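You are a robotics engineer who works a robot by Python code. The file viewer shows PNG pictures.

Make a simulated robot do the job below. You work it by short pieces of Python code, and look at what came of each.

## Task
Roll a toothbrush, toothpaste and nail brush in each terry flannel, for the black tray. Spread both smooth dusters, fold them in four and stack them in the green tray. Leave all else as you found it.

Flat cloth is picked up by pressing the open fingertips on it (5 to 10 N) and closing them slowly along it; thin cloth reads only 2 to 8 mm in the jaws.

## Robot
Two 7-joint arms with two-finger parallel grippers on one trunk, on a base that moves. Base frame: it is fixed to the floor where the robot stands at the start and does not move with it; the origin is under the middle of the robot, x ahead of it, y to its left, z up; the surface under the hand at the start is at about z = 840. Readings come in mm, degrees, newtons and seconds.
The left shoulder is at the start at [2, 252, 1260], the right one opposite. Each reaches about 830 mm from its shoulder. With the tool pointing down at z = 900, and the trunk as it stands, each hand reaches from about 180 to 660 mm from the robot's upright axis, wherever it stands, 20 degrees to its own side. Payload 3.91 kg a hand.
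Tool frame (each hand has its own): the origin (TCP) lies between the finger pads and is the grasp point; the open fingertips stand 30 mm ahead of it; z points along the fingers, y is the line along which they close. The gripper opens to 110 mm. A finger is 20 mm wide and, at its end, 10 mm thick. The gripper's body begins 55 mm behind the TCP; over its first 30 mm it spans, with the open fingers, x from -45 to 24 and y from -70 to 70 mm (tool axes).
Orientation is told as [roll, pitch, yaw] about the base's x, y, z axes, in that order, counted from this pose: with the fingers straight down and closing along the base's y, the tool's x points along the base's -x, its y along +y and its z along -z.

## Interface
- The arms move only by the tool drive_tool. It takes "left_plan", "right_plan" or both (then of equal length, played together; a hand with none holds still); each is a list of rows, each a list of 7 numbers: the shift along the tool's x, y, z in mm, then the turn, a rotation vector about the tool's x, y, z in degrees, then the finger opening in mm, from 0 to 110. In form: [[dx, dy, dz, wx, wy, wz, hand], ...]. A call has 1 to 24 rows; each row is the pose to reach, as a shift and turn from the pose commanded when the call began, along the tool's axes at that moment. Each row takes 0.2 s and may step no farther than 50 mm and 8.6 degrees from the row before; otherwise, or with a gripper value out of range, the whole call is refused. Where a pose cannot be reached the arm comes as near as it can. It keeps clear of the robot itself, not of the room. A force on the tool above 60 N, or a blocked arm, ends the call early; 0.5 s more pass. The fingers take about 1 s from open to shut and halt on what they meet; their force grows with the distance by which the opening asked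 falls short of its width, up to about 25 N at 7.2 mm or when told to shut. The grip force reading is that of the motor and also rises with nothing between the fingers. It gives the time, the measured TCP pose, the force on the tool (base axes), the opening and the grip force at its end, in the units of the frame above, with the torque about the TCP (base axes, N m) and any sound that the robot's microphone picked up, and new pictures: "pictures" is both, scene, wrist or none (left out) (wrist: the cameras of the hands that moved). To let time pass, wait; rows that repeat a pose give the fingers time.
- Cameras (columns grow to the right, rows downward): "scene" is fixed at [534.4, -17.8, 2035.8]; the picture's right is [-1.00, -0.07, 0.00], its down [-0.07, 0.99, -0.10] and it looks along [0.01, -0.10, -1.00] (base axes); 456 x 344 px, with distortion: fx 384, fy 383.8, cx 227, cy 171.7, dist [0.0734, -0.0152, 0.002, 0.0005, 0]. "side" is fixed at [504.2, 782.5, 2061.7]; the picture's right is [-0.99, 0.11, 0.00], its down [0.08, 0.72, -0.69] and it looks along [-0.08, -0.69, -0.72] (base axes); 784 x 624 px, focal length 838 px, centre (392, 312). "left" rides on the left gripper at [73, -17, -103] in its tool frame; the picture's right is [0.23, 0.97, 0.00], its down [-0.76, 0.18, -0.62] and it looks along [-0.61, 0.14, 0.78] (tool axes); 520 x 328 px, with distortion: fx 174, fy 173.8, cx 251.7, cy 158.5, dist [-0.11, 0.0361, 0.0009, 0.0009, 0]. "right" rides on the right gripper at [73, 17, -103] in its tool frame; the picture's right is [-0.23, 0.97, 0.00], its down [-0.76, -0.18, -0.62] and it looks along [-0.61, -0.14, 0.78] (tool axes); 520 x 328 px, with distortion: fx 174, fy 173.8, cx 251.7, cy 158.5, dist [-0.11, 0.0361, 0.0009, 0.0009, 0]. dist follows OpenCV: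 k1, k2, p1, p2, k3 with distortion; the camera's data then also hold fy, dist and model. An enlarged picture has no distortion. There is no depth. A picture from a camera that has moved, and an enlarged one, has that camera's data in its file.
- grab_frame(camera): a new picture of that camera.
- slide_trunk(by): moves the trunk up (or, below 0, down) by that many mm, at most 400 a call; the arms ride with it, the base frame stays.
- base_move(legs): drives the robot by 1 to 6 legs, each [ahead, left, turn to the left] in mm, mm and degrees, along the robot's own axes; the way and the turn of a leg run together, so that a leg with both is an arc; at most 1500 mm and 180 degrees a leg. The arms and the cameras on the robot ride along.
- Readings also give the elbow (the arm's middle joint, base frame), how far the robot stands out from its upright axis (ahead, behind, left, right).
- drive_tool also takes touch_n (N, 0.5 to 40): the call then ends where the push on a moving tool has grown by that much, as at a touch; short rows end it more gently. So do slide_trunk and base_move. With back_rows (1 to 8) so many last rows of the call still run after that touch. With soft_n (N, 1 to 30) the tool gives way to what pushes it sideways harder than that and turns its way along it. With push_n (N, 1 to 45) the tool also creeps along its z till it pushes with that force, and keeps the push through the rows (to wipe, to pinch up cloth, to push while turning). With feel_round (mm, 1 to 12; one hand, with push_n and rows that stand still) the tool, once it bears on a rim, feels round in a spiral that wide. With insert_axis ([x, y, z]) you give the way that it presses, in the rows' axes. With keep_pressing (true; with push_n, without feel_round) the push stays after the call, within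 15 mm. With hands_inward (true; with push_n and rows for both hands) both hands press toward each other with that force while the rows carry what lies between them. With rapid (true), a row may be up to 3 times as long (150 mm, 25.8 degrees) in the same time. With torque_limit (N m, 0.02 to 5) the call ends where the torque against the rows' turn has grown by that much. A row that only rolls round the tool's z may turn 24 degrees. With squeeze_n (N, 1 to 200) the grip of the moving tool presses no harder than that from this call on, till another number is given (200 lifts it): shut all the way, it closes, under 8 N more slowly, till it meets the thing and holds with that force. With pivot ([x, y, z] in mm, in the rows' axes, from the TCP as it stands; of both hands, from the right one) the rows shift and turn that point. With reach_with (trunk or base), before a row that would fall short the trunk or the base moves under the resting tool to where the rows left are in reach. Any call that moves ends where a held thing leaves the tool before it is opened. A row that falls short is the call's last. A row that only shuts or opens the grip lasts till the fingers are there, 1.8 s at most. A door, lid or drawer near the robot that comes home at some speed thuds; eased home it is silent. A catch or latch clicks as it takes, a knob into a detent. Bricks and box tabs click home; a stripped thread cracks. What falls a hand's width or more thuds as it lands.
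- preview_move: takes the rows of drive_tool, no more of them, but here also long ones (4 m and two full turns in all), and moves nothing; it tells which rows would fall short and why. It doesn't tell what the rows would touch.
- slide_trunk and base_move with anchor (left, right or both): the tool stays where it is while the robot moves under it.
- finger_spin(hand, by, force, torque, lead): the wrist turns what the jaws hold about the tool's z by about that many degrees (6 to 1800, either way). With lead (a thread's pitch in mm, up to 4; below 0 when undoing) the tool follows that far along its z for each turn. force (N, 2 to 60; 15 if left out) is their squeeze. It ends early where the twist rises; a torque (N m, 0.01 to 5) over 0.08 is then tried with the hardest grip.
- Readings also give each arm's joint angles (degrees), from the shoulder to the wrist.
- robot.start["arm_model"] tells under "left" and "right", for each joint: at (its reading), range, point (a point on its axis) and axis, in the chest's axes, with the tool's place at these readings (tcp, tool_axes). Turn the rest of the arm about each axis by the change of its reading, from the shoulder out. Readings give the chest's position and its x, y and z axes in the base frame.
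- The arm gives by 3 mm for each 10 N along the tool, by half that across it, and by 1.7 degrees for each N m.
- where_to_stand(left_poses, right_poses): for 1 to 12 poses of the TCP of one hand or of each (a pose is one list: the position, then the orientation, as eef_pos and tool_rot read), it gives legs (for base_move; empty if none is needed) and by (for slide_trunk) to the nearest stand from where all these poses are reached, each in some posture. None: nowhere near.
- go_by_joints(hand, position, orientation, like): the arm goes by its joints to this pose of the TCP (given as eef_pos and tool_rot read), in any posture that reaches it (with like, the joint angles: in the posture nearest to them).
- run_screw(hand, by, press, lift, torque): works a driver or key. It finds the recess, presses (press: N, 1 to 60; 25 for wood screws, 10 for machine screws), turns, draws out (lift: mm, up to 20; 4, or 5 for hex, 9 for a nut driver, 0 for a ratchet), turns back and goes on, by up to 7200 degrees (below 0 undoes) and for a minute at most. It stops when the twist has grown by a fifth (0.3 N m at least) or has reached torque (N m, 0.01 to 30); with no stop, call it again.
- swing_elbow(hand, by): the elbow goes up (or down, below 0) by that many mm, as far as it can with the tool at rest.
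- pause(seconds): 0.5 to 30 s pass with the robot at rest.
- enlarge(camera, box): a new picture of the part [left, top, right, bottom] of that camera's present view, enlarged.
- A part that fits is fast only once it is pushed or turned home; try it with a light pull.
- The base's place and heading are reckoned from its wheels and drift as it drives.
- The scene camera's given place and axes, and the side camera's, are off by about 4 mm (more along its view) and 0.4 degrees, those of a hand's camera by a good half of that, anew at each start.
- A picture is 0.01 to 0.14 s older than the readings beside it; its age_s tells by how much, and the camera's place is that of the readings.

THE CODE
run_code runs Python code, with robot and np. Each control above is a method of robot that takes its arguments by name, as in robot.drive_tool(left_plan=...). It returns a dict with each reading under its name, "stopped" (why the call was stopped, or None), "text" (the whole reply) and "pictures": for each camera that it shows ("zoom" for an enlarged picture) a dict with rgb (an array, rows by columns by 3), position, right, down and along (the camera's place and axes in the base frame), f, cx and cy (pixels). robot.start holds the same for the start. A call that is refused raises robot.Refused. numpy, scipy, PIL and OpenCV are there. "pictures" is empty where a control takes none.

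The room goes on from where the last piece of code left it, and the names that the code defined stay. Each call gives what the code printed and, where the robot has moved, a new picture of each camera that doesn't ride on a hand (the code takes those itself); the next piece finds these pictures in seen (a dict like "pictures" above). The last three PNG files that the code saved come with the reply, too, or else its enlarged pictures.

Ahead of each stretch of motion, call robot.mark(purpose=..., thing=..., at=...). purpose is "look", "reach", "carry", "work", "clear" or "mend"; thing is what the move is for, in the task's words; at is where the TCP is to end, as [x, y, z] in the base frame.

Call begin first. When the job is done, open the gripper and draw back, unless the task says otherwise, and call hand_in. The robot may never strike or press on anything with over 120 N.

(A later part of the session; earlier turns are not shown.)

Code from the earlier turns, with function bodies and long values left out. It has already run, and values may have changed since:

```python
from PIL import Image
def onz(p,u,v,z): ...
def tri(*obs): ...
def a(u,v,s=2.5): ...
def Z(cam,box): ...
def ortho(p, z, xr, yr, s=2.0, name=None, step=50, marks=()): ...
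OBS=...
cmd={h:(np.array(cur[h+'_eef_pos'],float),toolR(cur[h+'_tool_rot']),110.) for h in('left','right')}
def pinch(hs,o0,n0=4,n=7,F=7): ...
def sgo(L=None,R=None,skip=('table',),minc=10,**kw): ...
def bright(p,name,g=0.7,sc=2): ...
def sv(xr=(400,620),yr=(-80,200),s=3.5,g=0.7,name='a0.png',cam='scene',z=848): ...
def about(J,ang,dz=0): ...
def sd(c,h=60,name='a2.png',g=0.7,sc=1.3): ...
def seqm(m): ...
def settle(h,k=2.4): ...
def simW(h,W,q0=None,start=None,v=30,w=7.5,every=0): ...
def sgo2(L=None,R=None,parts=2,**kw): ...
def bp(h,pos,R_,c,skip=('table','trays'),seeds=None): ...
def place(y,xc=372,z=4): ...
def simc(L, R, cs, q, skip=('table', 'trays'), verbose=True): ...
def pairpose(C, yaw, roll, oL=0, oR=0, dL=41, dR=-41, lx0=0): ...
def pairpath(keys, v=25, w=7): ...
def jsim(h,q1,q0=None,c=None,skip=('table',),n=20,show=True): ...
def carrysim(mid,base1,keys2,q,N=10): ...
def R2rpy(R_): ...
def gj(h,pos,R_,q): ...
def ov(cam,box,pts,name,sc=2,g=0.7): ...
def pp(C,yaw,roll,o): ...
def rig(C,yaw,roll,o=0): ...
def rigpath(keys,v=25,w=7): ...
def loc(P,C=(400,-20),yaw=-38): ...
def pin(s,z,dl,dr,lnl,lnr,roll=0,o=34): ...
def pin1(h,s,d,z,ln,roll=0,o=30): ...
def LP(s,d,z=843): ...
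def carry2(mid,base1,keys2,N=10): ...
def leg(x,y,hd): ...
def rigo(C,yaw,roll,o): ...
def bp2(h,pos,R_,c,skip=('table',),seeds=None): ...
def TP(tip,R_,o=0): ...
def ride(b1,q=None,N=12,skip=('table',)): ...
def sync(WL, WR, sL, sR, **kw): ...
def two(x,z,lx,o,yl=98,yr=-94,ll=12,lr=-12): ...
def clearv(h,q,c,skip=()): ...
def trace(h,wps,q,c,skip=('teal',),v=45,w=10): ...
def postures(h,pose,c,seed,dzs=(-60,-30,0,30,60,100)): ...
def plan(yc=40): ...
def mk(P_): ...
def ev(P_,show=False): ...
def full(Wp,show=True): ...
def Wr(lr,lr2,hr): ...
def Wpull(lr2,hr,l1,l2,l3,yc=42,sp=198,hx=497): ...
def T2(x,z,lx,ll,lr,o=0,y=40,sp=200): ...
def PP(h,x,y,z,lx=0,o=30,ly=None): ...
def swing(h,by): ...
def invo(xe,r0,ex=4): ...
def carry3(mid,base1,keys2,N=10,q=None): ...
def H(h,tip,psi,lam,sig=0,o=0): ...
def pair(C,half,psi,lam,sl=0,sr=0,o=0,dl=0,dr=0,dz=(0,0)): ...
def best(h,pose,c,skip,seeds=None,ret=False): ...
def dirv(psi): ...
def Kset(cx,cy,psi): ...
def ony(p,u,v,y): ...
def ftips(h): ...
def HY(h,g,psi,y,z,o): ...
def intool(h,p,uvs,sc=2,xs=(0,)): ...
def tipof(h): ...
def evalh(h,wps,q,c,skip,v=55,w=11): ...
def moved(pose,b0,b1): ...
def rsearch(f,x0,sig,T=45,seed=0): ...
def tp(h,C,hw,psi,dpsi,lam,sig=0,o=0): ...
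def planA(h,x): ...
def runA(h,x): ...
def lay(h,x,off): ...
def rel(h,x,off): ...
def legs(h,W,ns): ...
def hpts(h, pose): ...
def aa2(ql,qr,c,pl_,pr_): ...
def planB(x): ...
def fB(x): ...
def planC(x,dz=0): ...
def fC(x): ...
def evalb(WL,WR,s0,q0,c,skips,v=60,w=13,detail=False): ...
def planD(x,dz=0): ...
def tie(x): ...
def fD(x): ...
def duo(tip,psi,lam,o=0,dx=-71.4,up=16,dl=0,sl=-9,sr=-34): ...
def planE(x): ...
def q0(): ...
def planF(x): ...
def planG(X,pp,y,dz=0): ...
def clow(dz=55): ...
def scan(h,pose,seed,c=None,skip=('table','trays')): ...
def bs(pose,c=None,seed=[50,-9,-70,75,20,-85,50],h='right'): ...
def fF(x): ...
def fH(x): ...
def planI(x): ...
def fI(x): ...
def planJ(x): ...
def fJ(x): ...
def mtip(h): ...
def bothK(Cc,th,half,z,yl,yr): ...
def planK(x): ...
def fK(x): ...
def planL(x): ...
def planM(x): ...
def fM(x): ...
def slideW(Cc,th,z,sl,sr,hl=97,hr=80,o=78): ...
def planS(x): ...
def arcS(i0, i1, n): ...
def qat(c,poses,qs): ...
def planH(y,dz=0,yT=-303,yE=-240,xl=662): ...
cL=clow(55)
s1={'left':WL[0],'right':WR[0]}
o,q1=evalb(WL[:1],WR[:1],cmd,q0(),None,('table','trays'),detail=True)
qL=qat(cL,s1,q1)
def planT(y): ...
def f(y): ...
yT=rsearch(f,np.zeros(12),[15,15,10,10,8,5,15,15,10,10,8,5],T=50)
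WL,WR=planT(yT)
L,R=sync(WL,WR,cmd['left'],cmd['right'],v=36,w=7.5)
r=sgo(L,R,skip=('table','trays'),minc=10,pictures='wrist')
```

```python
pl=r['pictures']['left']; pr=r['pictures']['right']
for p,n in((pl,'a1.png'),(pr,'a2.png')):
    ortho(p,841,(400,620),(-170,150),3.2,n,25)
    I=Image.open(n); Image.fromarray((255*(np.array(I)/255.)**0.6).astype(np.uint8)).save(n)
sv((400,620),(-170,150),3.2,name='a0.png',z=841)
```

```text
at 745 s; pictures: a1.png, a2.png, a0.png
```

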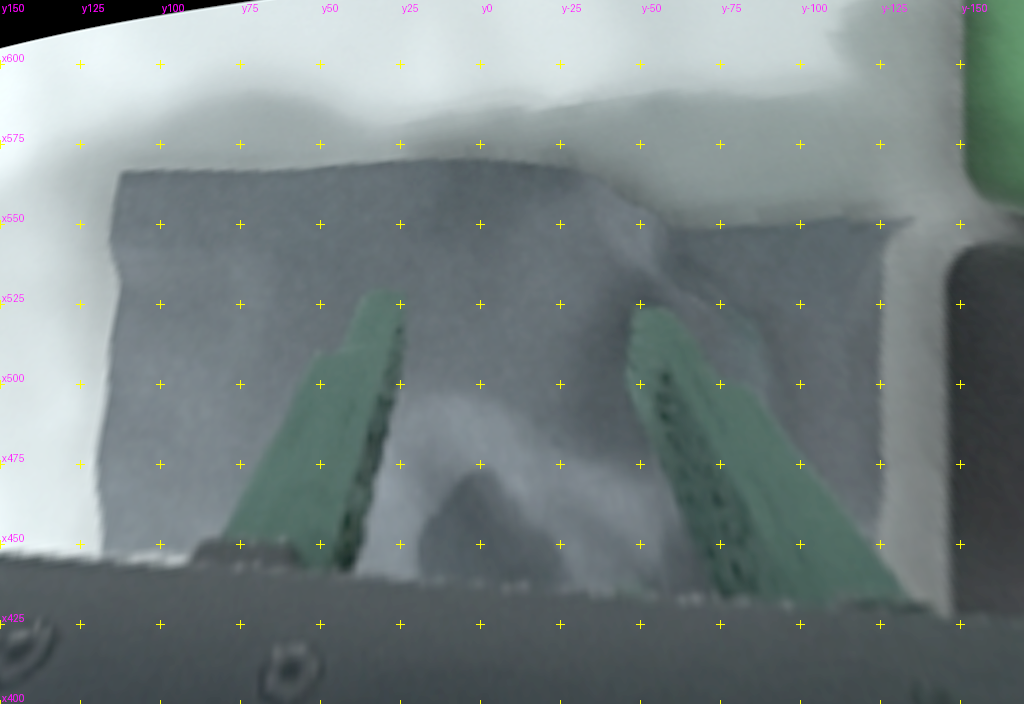

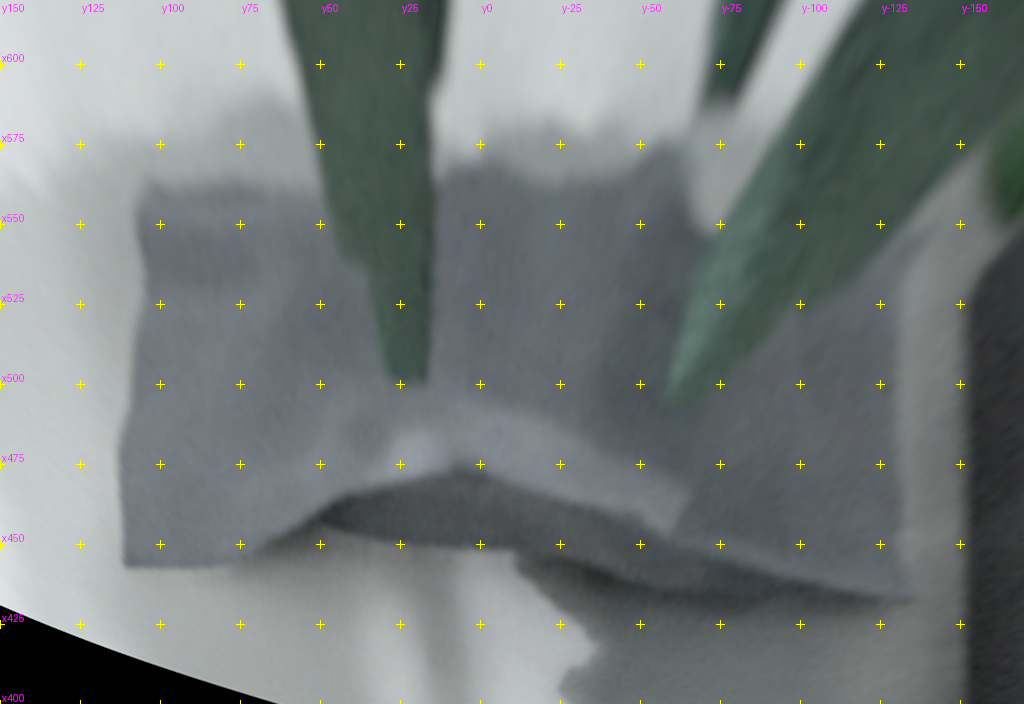

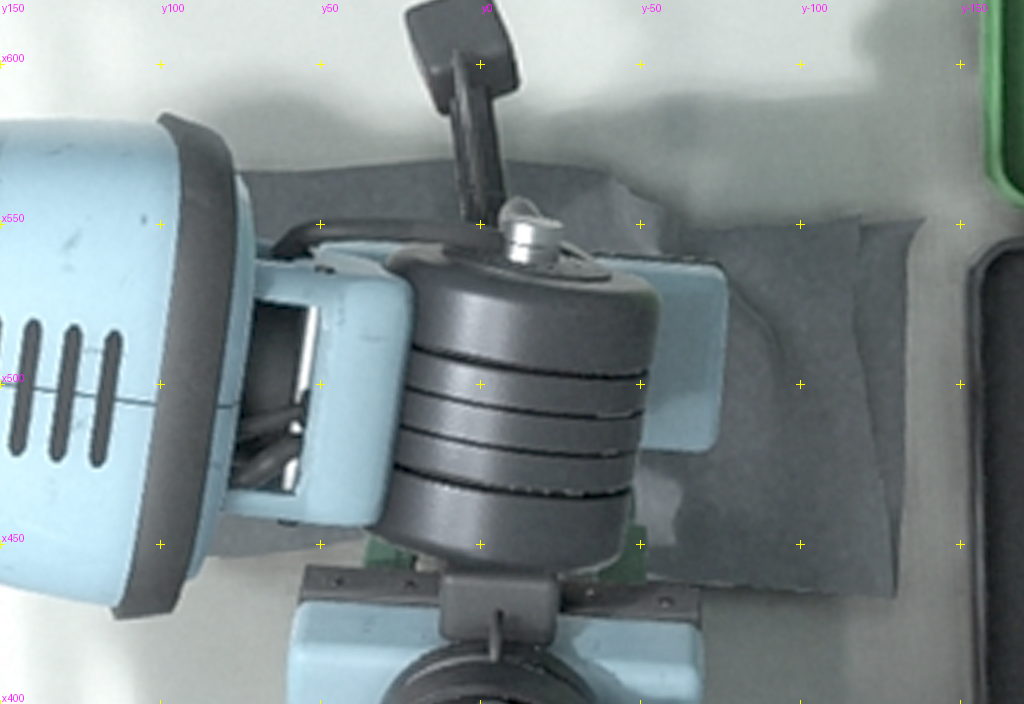

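```python
PL0=H('left',[532,-8,843],-93,0,-8,0); PR0=H('right',[463,-8,846],-93,0,-26,0)
def planC(y,dz=0,yT=-303,yE=-240,xl=662):
    K=[duo([532+y[0],-22+y[1],940],-93+y[2],-5+y[3],dx=-69,up=4,sl=-8,sr=-26),
       duo([580+y[4],-125,975+dz],-94+y[5],-18+y[6],dx=-69,up=6,sl=-10+y[7],sr=-29+y[8]),
       duo([645+y[9],-225,975+dz],-92+y[10],-45+y[11],dx=-69,up=7,sl=-10+y[7],sr=-30+y[8]),
       duo([xl,yT,940+dz],-92,-55+y[12],dx=-69,up=7,dl=y[13],sl=-10+y[7],sr=-30+y[8]),
       duo([xl,yE,857+dz],-92,-42+y[14],dx=-69,up=6,dl=y[15],sl=-10+y[7],sr=-29+y[8])]
    return [k[0] for k in K],[k[1] for k in K]
s0={'left':PL0,'right':PR0}
def mk(c,qs):
    def f(y):
        if abs(y[8])>8 or abs(y[7])>8 or y[14]>14 or abs(y[13])>10 or abs(y[15])>10 or y[9]<-20: return -1e9
        WL,WR=planC(y); o,q=evalb(WL,WR,s0,qs,c,('table','trays'))
        return min(o.min(),30)+0.25*np.minimum(o[:,1],35).mean()-0.02*np.abs(y).sum()
    return f
sg=[15,10,5,6,20,6,8,3,3,10,5,6,5,4,5,4]
qtop=qat(None,s0,q0()); yTop=rsearch(mk(None,qtop),np.zeros(16),sg,T=45); print(yTop.round())
WL,WR=planC(yTop); evalb(WL,WR,s0,qtop,None,('table','trays'),detail=True);
```

```text
evals 418 score 36.8
[  2.  15.  -1.   4.  -1. -12.   2.  -3.  -4.  -5.  -4.  -1.  -4.  -2.
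   2.   7.]
0 (54, 'err') (41, 'j2') 29 [84, 42, -91, 107, 70, -83, -85] [60, -8, -76, 91, 29, -93, 55] [180, -228, 1071]
1 (53, 'brail wrist') (42, 'frame up') 30 [85, 33, -85, 90, 72, -69, -103] [69, -8, -77, 83, 23, -99, 56] [200, -244, 1112]
2 (31, 'brail wrist') (38, 'frame up') 33 [75, 27, -75, 70, 75, -40, -109] [77, -8, -91, 64, 17, -90, 36] [215, -249, 1149]
3 (32, 'bwall hand') (36, 'frame up') 30 [69, 9, -67, 42, 90, -26, -134] [76, -8, -100, 51, 9, -77, 32] [209, -251, 1136]
4 (32, 'bwall hand') (37, 'j2') 33 [70, 12, -78, 43, 79, -34, -122] [69, -9, -90, 47, 19, -64, 36] [201, -236, 1109]
at 745 s; pictures: none, as the robot has not moved
```

```python
qlow=qat(cL,s0,qtop); print(qlow); yLow=rsearch(mk(cL,qlow),np.zeros(16),sg,T=50); print(yLow.round())
WL,WR=planC(yLow); evalb(WL,WR,s0,qlow,cL,('table','trays'),detail=True);
```

```text
{'left': array([ 83.92007555,  43.67985057, -91.8951329 , 112.54431914,
        63.29757446, -83.03374127, -78.58188161]), 'right': array([ 59.30109562,  -6.18142552, -78.95251016,  95.26264456,
        23.68926584, -92.29301918,  57.09365182])}
evals 507 score 31.3
[ 15.  16.   6.  -2.  16.   5. -19.  -1.   2.   4.  -1.  -5.  -5.  -7.
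  -2.   2.]
0 (54, 'err') (36, 'j2') 30 [91, 50, -84, 119, 72, -86, -75] [82, -9, -83, 97, 43, -96, 61] [249, -266, 1088]
1 (54, 'err') (30, 'rwall up') 26 [85, 47, -77, 110, 62, -58, -77] [97, -10, -96, 87, 42, -102, 51] [266, -273, 1165]
2 (38, 'bwall hand') (27, 'rrail up') 27 [83, 35, -75, 86, 71, -41, -95] [99, -10, -103, 72, 38, -97, 42] [267, -272, 1173]
3 (26, 'bwall hand') (29, 'rwall up') 28 [78, 22, -73, 67, 76, -27, -107] [96, -10, -116, 63, 28, -92, 39] [264, -272, 1147]
4 (27, 'bwall hand') (28, 'j2') 27 [78, 26, -80, 69, 70, -36, -103] [88, -10, -107, 60, 34, -81, 44] [257, -265, 1111]
at 745 s; pictures: none, as the robot has not moved
```

```python
robot.mark(purpose='reach',thing='grey duster',at=[530,-8,873])
WL=[H('left',[533,-8,862],-93,0,-8,52),H('left',[533,-8,843.5],-93,0,-8,52)]
WR=[H('right',[465,-8,865],-93,0,-26,52),H('right',[465,-8,846.5],-93,0,-26,52)]
L=legs('left',WL,[1,2]); R=legs('right',WR,[1,2])
r=sgo(L,R,skip=('table','trays'),minc=10,pictures='wrist')
bright(r['pictures']['left'],'a1.png',0.6,2); bright(r['pictures']['right'],'a2.png',0.6,2)
print(mtip('left'),mtip('right'))
```

```text
sim left {'c': (107, 'brail', 'fore', 0), 's': 223, 'e': 0.1} [ 76.  38. -96.  98.  62. -75. -85.] [ 506.  288. 1154.]
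sim right {'c': (52, 'frame', 'up', 0), 's': 80, 'e': 0.1} [ 54.  -6. -81.  82.  24. -79.  54.] [ 154. -225. 1038.]
sim arm-arm -1
preview: every row is in reach
t=746.2 stop=None
 l p=[528.6, -7.1, 873.1] rpy=[0.0, 7.6, 176.8] w=53.2 gf=0.0 F=[-0.1, -0.2, 0.0] q=[76, 38, -96, 98, 63, -74, -85] el=[507, 288, 1157] clr=[(105, 'trays', 'hand'), (115, 'brail', 'fore')]
 r p=[452.2, -7.5, 874.4] rpy=[0.2, -25.7, -3.0] w=51.8 gf=0.1 F=[-0.8, 0.4, 0.2] q=[54, -6, -81, 82, 25, -80, 53] el=[153, -224, 1037] clr=[(56, 'frame', 'up'), (74, 'rwall', 'up')] ["left joints allow a turn about the tool's z of: [90.0, -290.0]", "right joints allow a turn about the tool's z of: [60.0, -160.0]", 'stops so far: 3']
[532.56150514  -7.32148252 843.36353379] [465.19734454  -8.07629871 847.36785405]
at 746 s; pictures: scene, side, a1.png, a2.png
```

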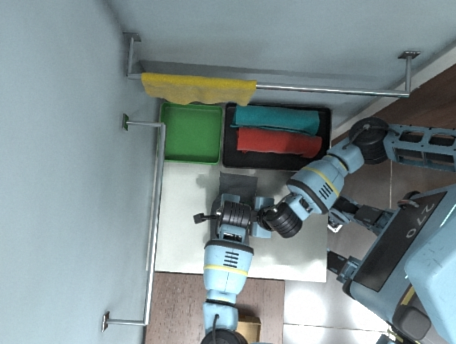

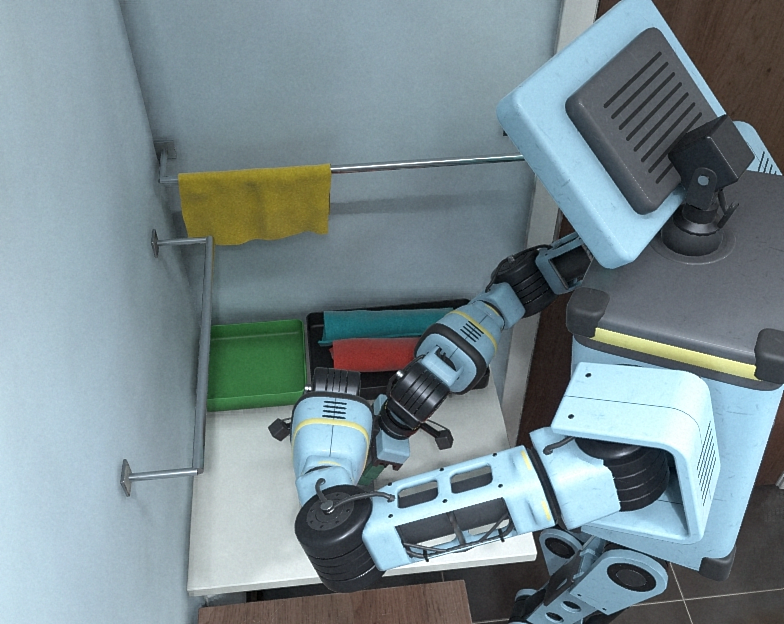

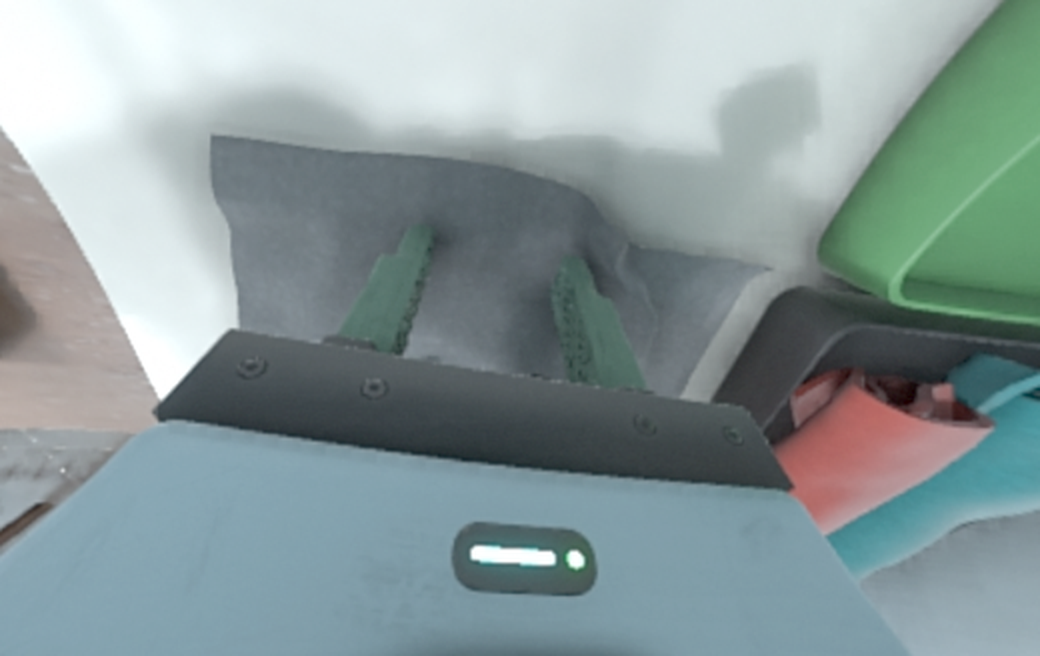

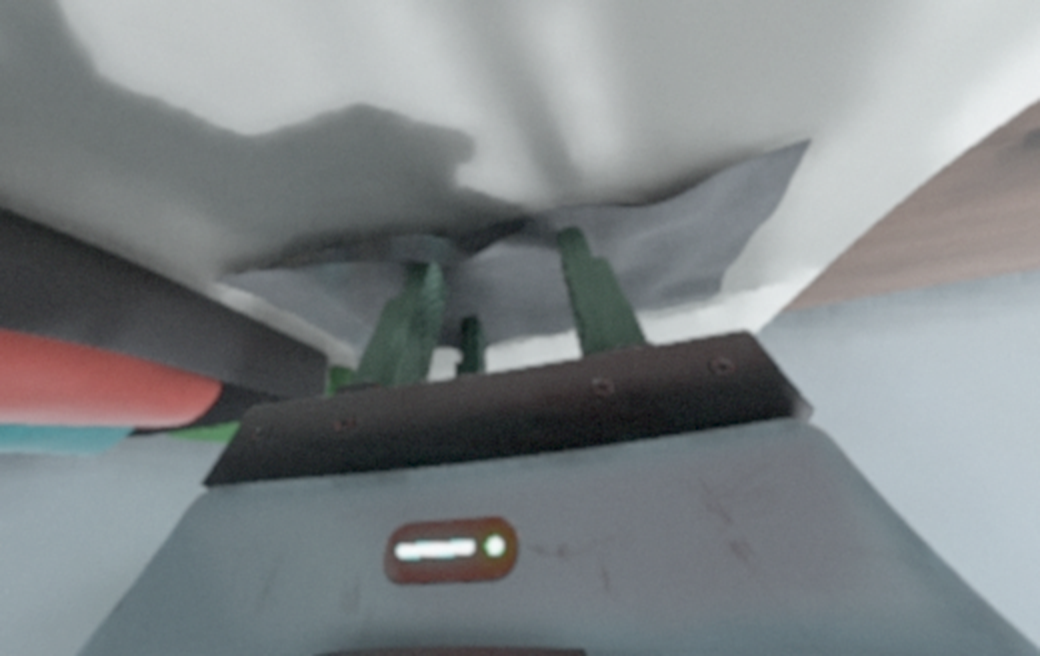

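```python
robot.mark(purpose='work',thing='grey duster',at=[529,-7,870])
r=pinch(['left','right'],52,n0=4,n=8,F=8)
print(mtip('left'),mtip('right'))
bright(robot.grab_frame(camera='left')['pictures']['left'],'a1.png',0.6,2); bright(robot.grab_frame(camera='right')['pictures']['right'],'a2.png',0.6,2)
```

```text
t=751.1 stop=None
 l p=[528.6, -8.0, 871.7] rpy=[0.3, 7.3, 176.9] w=3.8 gf=15.3 F=[-1.3, -0.4, 8.6] q=[76, 38, -96, 97, 63, -74, -85] el=[506, 287, 1155] clr=[(103, 'trays', 'hand'), (115, 'brail', 'fore')]
 r p=[454.8, -7.2, 873.4] rpy=[0.3, -26.3, -3.0] w=3.0 gf=15.9 F=[0.7, 0.4, 9.1] q=[53, -6, -80, 81, 24, -79, 53] el=[154, -222, 1037] clr=[(58, 'frame', 'up'), (76, 'rwall', 'up')] ["left joints allow a turn about the tool's z of: [90.0, -290.0]", "right joints allow a turn about the tool's z of: [50.0, -160.0]", 'stops so far: 3']
[532.39781332  -8.36299133 841.94357462] [468.08195823  -7.73878345 846.50577575]
at 751 s; pictures: scene, side, a1.png, a2.png
```

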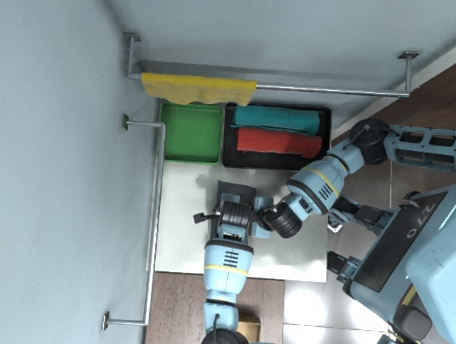

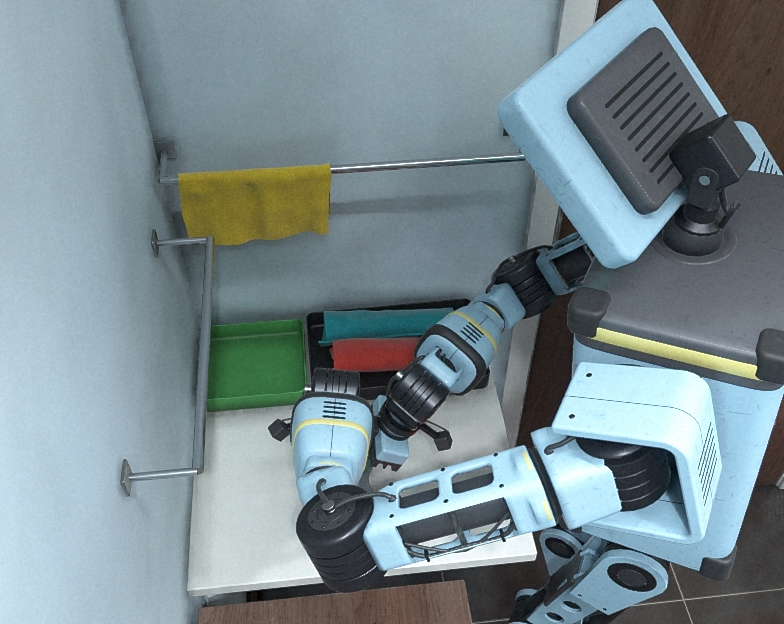

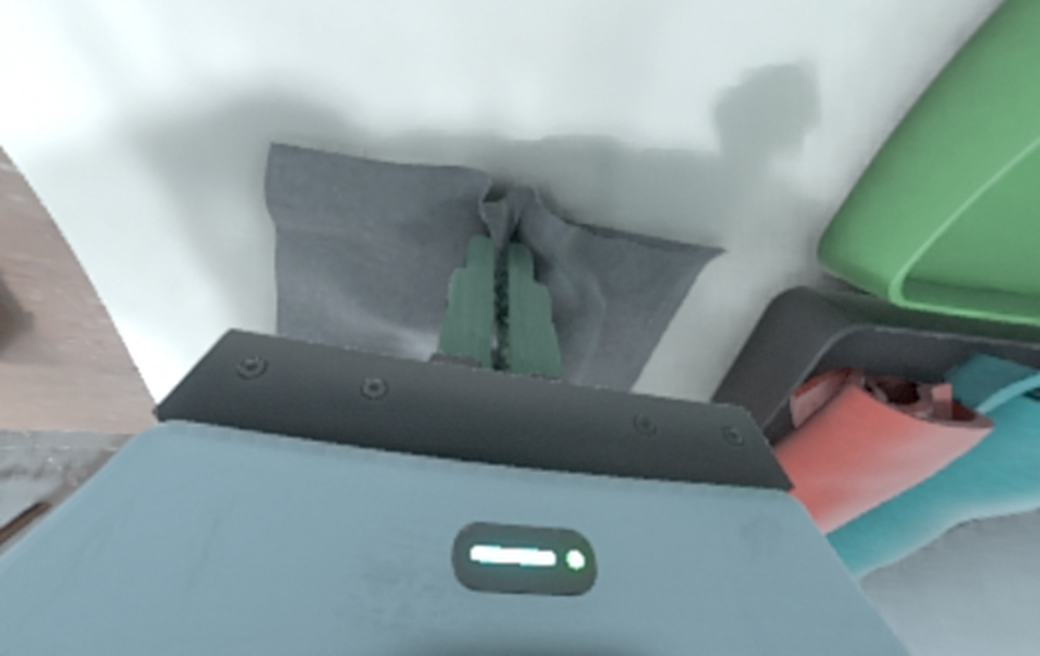

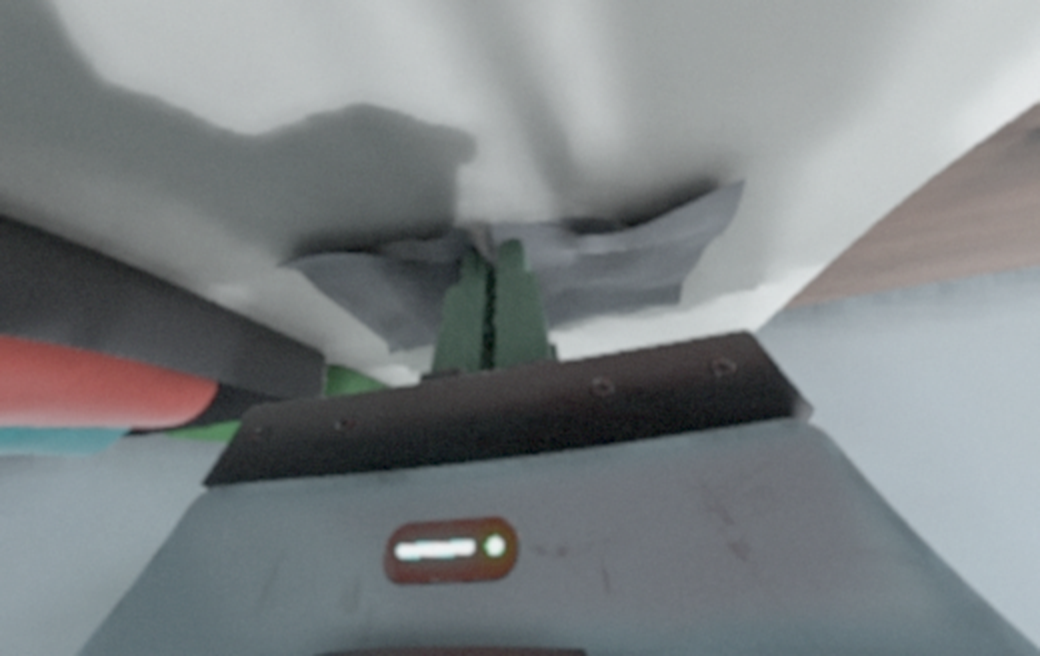

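```python
settle('left');settle('right')
def planC(dz=0,yT=-303,yE=-240,xl=662,dx=-66):
    K=[duo([534,-8,948],-94,-2,dx=dx,up=4.5,sl=-8,sr=-27),
       duo([579,-120,978+dz],-104,-16,dx=dx,up=7,sl=-12,sr=-33),
       duo([640,-225,977+dz],-96,-46,dx=dx,up=8,sl=-12,sr=-34),
       duo([xl,yT,942+dz],-92,-59,dx=dx,up=8,dl=-2,sl=-12,sr=-34),
       duo([xl,yE,857+dz],-92,-40,dx=dx,up=7,dl=7,sl=-12,sr=-33)]
    return [k[0] for k in K],[k[1] for k in K]
WL,WR=planC(); evalb(WL,WR,cmd,q0(),None,('table','trays'),detail=True)
robot.mark(purpose='work',thing='grey duster',at=[530,-8,978])
L,R=sync(WL[:1],WR[:1],cmd['left'],cmd['right'],v=18,w=5)
r=sgo(L,R,skip=('table','trays'),minc=10,pictures='wrist')
bright(r['pictures']['left'],'a1.png',0.6,2); bright(r['pictures']['right'],'a2.png',0.6,2)
```

```text
0 (54, 'err') (37, 'j2') 28 [85, 43, -91, 107, 71, -82, -85] [61, -9, -75, 91, 28, -94, 55] [181, -225, 1074]
1 (53, 'brail wrist') (41, 'frame up') 29 [85, 34, -86, 91, 72, -69, -101] [69, -8, -76, 83, 23, -98, 53] [199, -245, 1113]
2 (28, 'brail wrist') (37, 'j2') 31 [75, 26, -76, 70, 77, -40, -110] [77, -9, -90, 63, 16, -89, 35] [215, -246, 1150]
3 (30, 'bwall hand') (39, 'j2') 27 [69, 9, -66, 40, 93, -27, -138] [76, -9, -99, 49, 8, -76, 31] [210, -245, 1136]
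4 (31, 'bwall hand') (29, 'j2') 30 [70, 12, -78, 41, 82, -34, -124] [69, -10, -89, 44, 19, -63, 35] [202, -229, 1109]
sim left {'c': (78, 'brail', 'fore', 6), 's': 225, 'e': 0.2} [ 85.  43. -91. 107.  71. -82. -85.] [ 516.  308. 1204.]
sim right {'c': (54, 'frame', 'up', 3), 's': 80, 'e': 0.2} [ 61.  -9. -75.  91.  28. -94.  55.] [ 181. -225. 1074.]
sim arm-arm -1
preview: every row is in reach
t=753.4 stop=None
 l p=[529.4, -6.8, 977.8] rpy=[1.7, 7.9, 176.1] w=3.5 gf=15.4 F=[0.1, 0.7, 0.6] q=[84, 43, -90, 107, 70, -83, -85] el=[517, 307, 1201] clr=[(78, 'brail', 'fore'), (136, 'bwall', 'hand')]
 r p=[455.8, -4.3, 978.9] rpy=[-2.5, -26.6, -3.0] w=2.8 gf=15.3 F=[-0.5, -0.7, -0.2] q=[61, -9, -75, 90, 28, -95, 54] el=[183, -225, 1074] clr=[(55, 'frame', 'up'), (73, 'rwall', 'up')] ["left joints allow a turn about the tool's z of: [90.0, -280.0]", "right joints allow a turn about the tool's z of: [50.0, -160.0]", 'stops so far: 3']
at 753 s; pictures: scene, side, a1.png, a2.png
```

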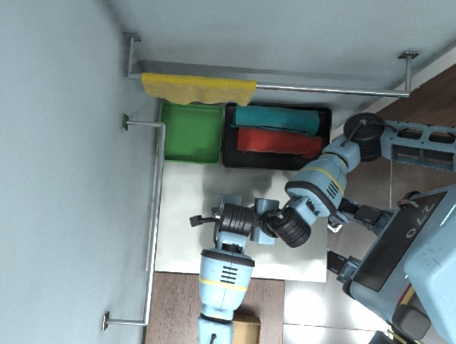

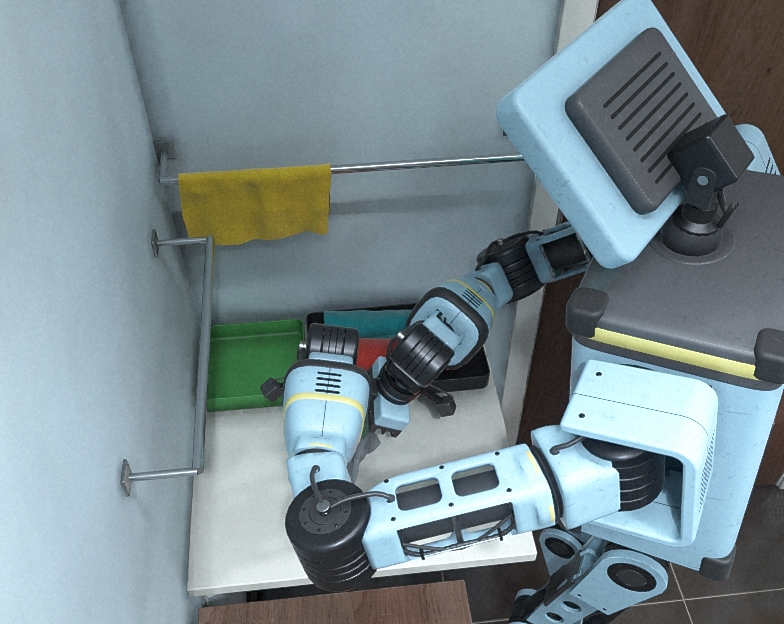

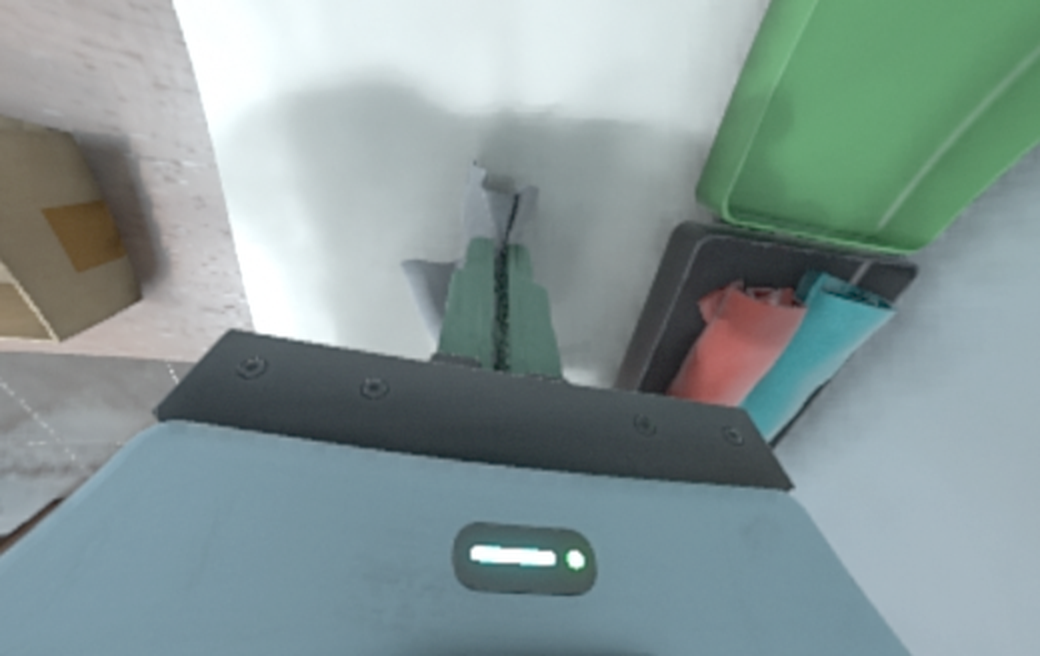

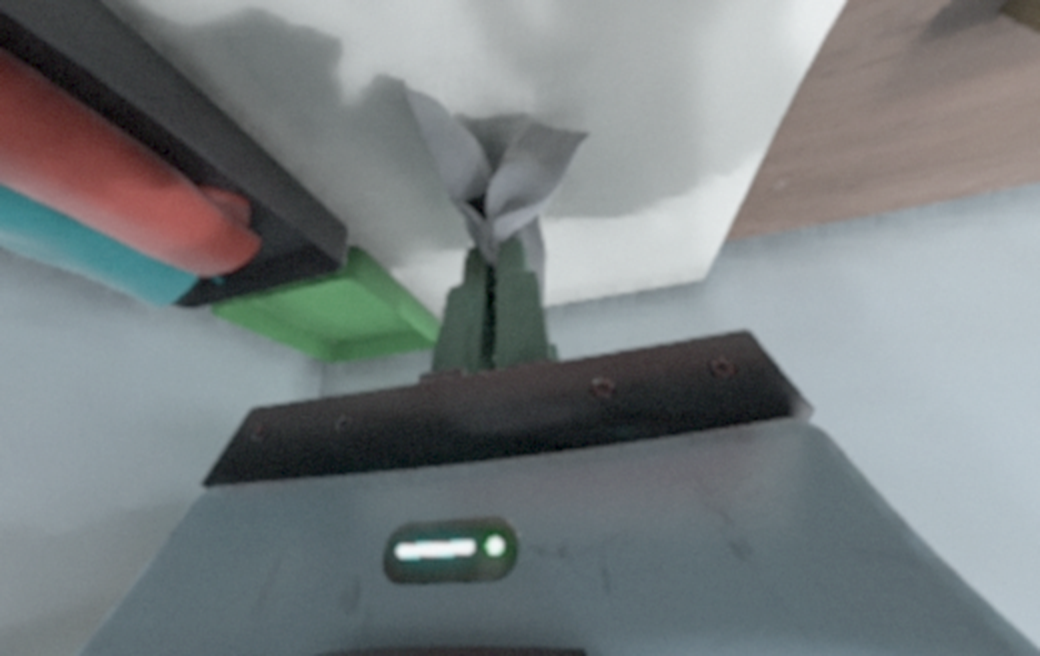

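```python
def planC(dz=0,yT=-303,yE=-240,xl=662,dx=-66,zc=988):
    K=[duo([579,-115,zc],-104,-16,dx=dx,up=7,sl=-12,sr=-33),
       duo([640,-228,zc],-96,-45,dx=dx,up=8,sl=-12,sr=-34),
       duo([xl,yT,950+dz],-92,-58,dx=dx,up=8,dl=-2,sl=-12,sr=-34),
       duo([xl,yE,857+dz],-92,-40,dx=dx,up=7,dl=7,sl=-12,sr=-33)]
    return [k[0] for k in K],[k[1] for k in K]
WL,WR=planC(); evalb(WL,WR,cmd,q0(),None,('table','trays'),detail=True)
robot.mark(purpose='carry',thing='grey duster',at=[636,-207,1009])
L,R=sync(WL[:2],WR[:2],cmd['left'],cmd['right'],v=22,w=5)
print(len(L))
r=sgo(L,R,skip=('table','trays'),minc=10,pictures='wrist')
bright(r['pictures']['left'],'a1.png',0.6,2); bright(r['pictures']['right'],'a2.png',0.6,2)
sd([630,-240,900],130,'a0.png')
```

```text
0 (51, 'brail wrist') (40, 'j2') 29 [86, 35, -85, 92, 72, -71, -101] [70, -8, -76, 83, 23, -100, 53] [203, -242, 1117]
1 (21, 'brail wrist') (36, 'frame up') 31 [76, 26, -75, 70, 76, -43, -109] [78, -8, -89, 65, 17, -90, 34] [215, -254, 1155]
2 (30, 'bwall hand') (32, 'frame up') 29 [70, 10, -67, 43, 89, -28, -132] [76, -7, -98, 52, 9, -78, 31] [210, -253, 1140]
3 (31, 'bwall hand') (31, 'j2') 31 [70, 12, -77, 41, 80, -35, -123] [69, -10, -89, 45, 19, -63, 35] [202, -231, 1109]
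13
sim left {'c': (16, 'brail', 'wrist', 10), 's': 196, 'e': 0} [  77.   26.  -75.   70.   76.  -43. -109.] [ 502.  216. 1157.]
sim right {'c': (31, 'frame', 'up', 9), 's': 95, 'e': 0} [ 78.  -8. -88.  65.  17. -90.  34.] [ 215. -254. 1155.]
sim arm-arm 1
preview: every row is in reach
t=756.6 stop=None
 l p=[635.7, -206.7, 1008.5] rpy=[45.5, 8.9, -177.3] w=3.5 gf=14.9 F=[-1.2, -0.2, 0.4] q=[76, 26, -75, 70, 75, -43, -108] el=[501, 216, 1155] clr=[(19, 'brail', 'wrist'), (31, 'bwall', 'hand')]
 r p=[561.1, -200.2, 1009.3] rpy=[-50.2, -22.5, 19.5] w=2.8 gf=15.4 F=[0.8, 0.7, -0.3] q=[78, -8, -88, 64, 17, -90, 33] el=[215, -252, 1152] clr=[(34, 'frame', 'up'), (34, 'rrail', 'up')] ["left joints allow a turn about the tool's z of: [60.0, -310.0]", "right joints allow a turn about the tool's z of: [140.0, -160.0]", 'stops so far: 3']
at 758 s; pictures: scene, side, a1.png, a2.png, a0.png
```

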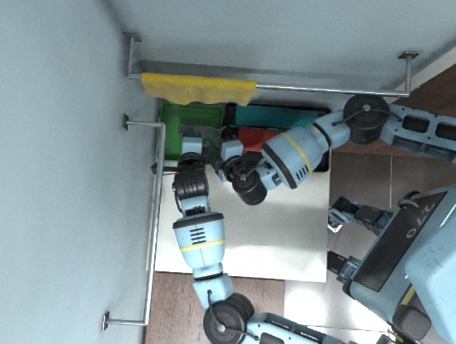

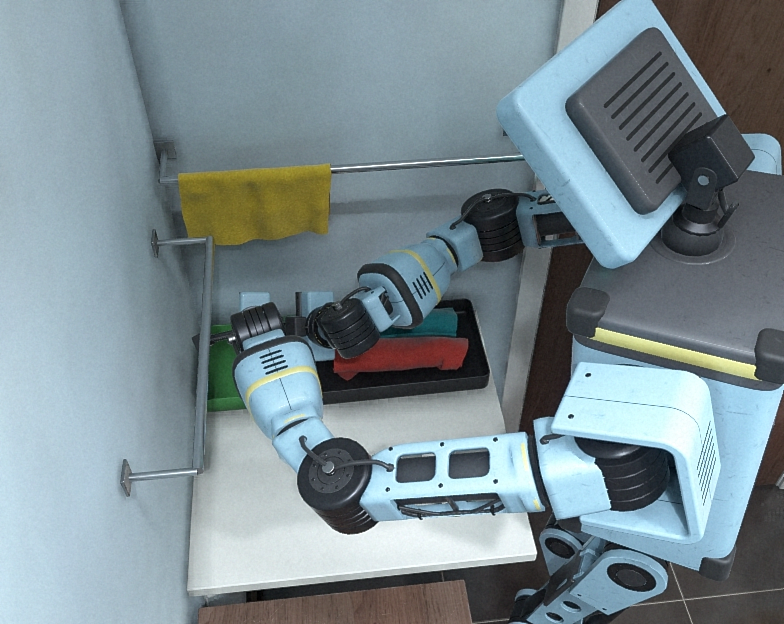

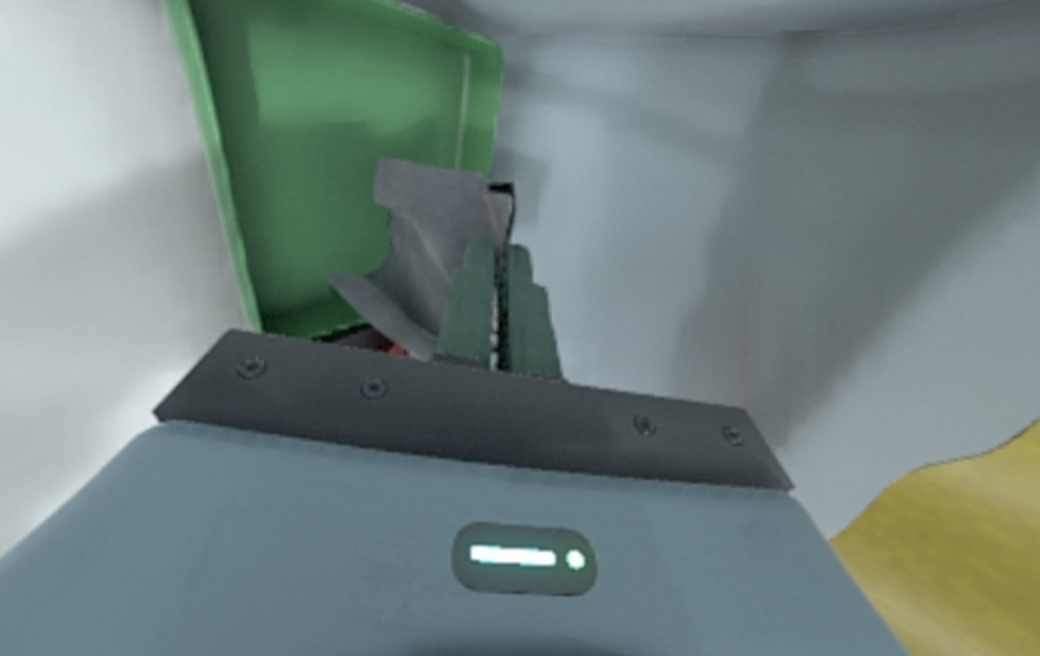

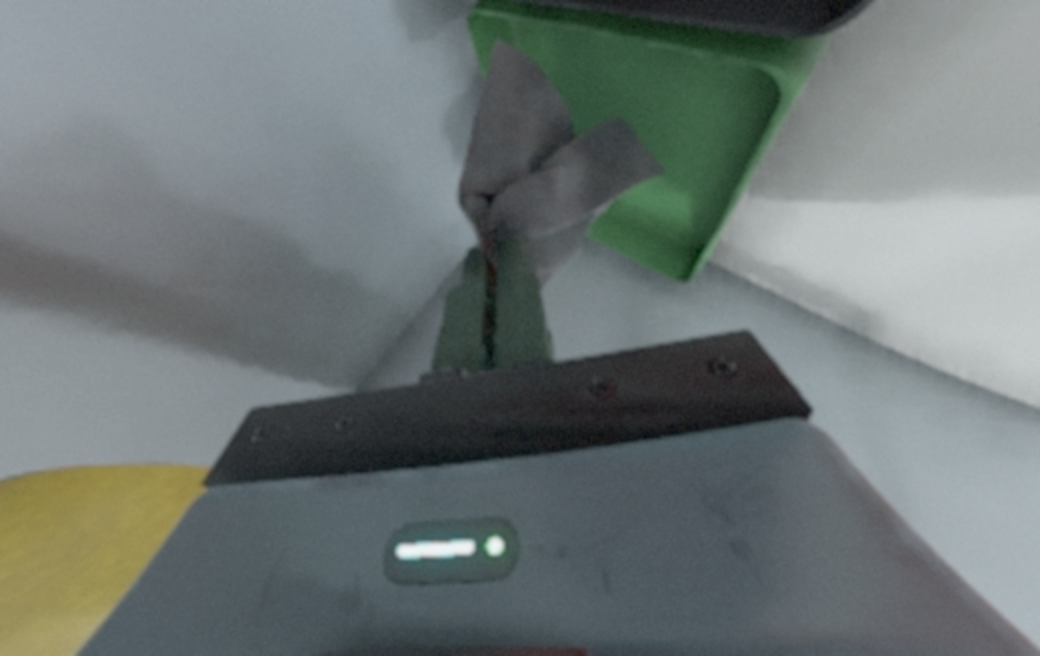

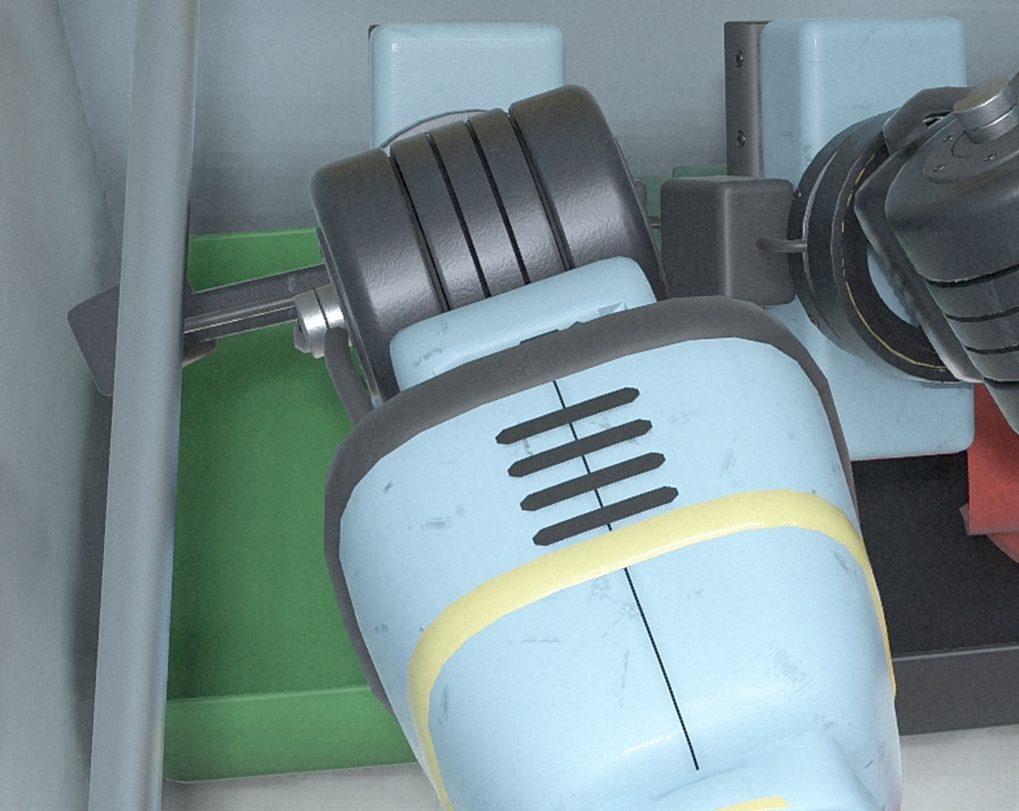

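```python
pl=r['pictures']['left']; pr=r['pictures']['right']
for ul in [(330,275),(378,160),(375,200),(483,172)]:
    for ur in [(497,42),(618,117),(662,172),(570,135),(540,283)]:
        try: print(ul,ur,tri([(pl,*a(*ul,2)),(pr,*a(*ur,2))]))
        except Exception as e: print('err',e); break
zl=Z('left',[140,50,300,190]); bright(zl,'a1.png',0.6,1); zr=Z('right',[200,5,360,160]); bright(zr,'a2.png',0.6,1)
```

```text
err not enough values to unpack (expected 3, got 2)
err not enough values to unpack (expected 3, got 2)
err not enough values to unpack (expected 3, got 2)
err not enough values to unpack (expected 3, got 2)
at 758 s; pictures: a1.png, a2.png
```

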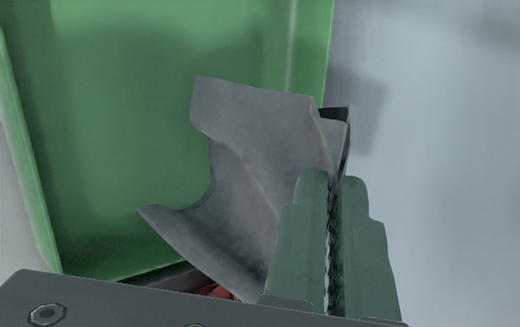

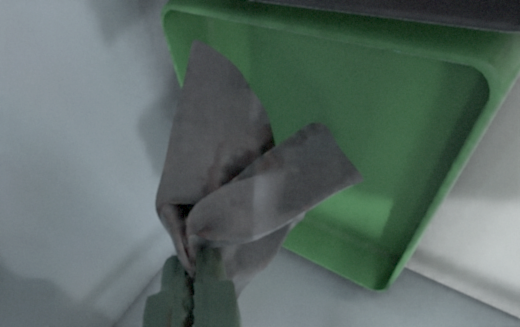

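```python
for ul in [(330,275),(378,160),(375,200),(483,172),(512,185)]:
    for ur in [(497,42),(618,117),(662,172),(570,135),(540,283),(462,190)]:
        X,e=tri((pl,*a(*ul,2)),(pr,*a(*ur,2)))
        if max(e)<6: print(ul,ur,X,e)
print(mtip('left'),mtip('right'))
for ur in [(497,42),(618,117),(662,172)]:
    print(ur,[onz(pr,*a(*ur,2),z).round() for z in (880,895,910,925)])
```

```text
(330, 275) (662, 172) [ 603.4 -192.   893.8] [2.2, 2.2]
(378, 160) (618, 117) [ 653.9 -265.7  814.9] [0.9, 0.9]
(375, 200) (618, 117) [ 629.4 -250.3  839.9] [1.8, 1.8]
(483, 172) (497, 42) [ 638.1 -415.   782.1] [1.4, 1.4]
(483, 172) (540, 283) [ 671.5 -239.2  960.6] [2.0, 2.0]
(512, 185) (540, 283) [ 668.4 -242.7  966.7] [5.1, 5.1]
[ 639.95748781 -227.92051576  987.72589332] [ 575.72101547 -219.47340418  991.5584725 ]
(497, 42) [array([ 563., -309.,  880.]), array([ 552., -293.,  895.]), array([ 540., -276.,  910.]), array([ 529., -259.,  925.])]
(618, 117) [array([ 592., -230.,  880.]), array([ 577., -221.,  895.]), array([ 563., -212.,  910.]), array([ 548., -204.,  925.])]
(662, 172) [array([ 620., -199.,  880.]), array([ 603., -194.,  895.]), array([ 586., -188.,  910.]), array([ 568., -183.,  925.])]
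at 758 s; pictures: none, as the robot has not moved
```

```python
OBS['black']=([212,-355,838],[548,-156,881])
def planD(y,dz=0,xl=665,dx=-66):
    K=[duo([xl,-316,950+dz],-92,-58+y[0],dx=dx,up=8,dl=y[1],sl=-12,sr=-33+y[2]),
       duo([xl,-278,925+dz],-92,-52+y[3],dx=dx,up=8,dl=3+y[4],sl=-12,sr=-33+y[2]),
       duo([xl,-243,882+dz],-92,-42+y[5],dx=dx,up=7,dl=6+y[6],sl=-12,sr=-32+y[7]),
       duo([xl,-217,857+dz],-92,-36+y[8],dx=dx,up=6,dl=8+y[9],sl=-12,sr=-31+y[10])]
    return [k[0] for k in K],[k[1] for k in K]
WL,WR=planD(np.zeros(11)); evalb(WL,WR,cmd,q0(),None,('table','trays'),detail=True);
```

```text
0 (27, 'bwall hand') (31, 'frame up') 21 [71, 5, -64, 35, 92, -29, -140] [76, -7, -96, 50, 10, -76, 29] [209, -255, 1141]
1 (28, 'bwall hand') (38, 'j2') 31 [71, 12, -71, 45, 85, -30, -127] [74, -9, -92, 50, 13, -74, 31] [209, -243, 1132]
2 (28, 'bwall hand') (27, 'j2') 31 [71, 14, -77, 45, 80, -35, -121] [71, -10, -88, 46, 18, -67, 33] [207, -229, 1118]
3 (29, 'bwall hand') (15, 'j2') 30 [71, 15, -80, 46, 77, -38, -118] [69, -13, -85, 42, 22, -63, 32] [207, -216, 1111]
at 758 s; pictures: none, as the robot has not moved
```

```python
y=np.zeros(11); y[8]=3; y[9]=1
WL,WR=planD(y)
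W0=duo([660,-285,978],-93,-53,dx=-66,up=8,sl=-12,sr=-33)
robot.mark(purpose='carry',thing='grey duster',at=[659,-291,966])
L,R=sync([W0[0],WL[0]],[W0[1],WR[0]],cmd['left'],cmd['right'],v=20,w=5)
r=sgo(L,R,skip=('table','trays'),minc=8,pictures='wrist')
pl=r['pictures']['left']; pr=r['pictures']['right']
bright(pl,'a1.png',0.6,2); bright(pr,'a2.png',0.6,2)
sv((500,760),(-370,-140),3.5,name='a0.png',z=850)
```

```text
sim left {'c': (12, 'bwall', 'hand', 6), 's': 143, 'e': 0.1} [  71.    5.  -63.   35.   92.  -29. -140.] [ 448.  113. 1126.]
sim right {'c': (24, 'frame', 'up', 3), 's': 117, 'e': 0.2} [ 76.  -7. -96.  50.  10. -76.  29.] [ 209. -255. 1141.]
sim arm-arm -9
preview: every row is in reach
t=759.5 stop=None
 l p=[659.2, -290.6, 964.6] rpy=[58.3, 6.5, -171.9] w=3.5 gf=14.5 F=[-2.3, 0.1, 0.2] q=[71, 5, -63, 35, 90, -29, -139] el=[448, 113, 1124] clr=[(13, 'bwall', 'hand'), (67, 'trays', 'hand')]
 r p=[584.3, -287.6, 965.2] rpy=[-62.3, -16.0, 26.6] w=2.8 gf=15.6 F=[1.4, 0.4, 0.0] q=[76, -8, -96, 48, 10, -75, 29] el=[211, -252, 1141] clr=[(32, 'frame', 'up'), (42, 'rrail_s', 'up')] ["left joints allow a turn about the tool's z of: [30.0, -310.0]", "right joints allow a turn about the tool's z of: [140.0, -160.0]", 'stops so far: 3']
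at 760 s; pictures: scene, side, a1.png, a2.png, a0.png
```

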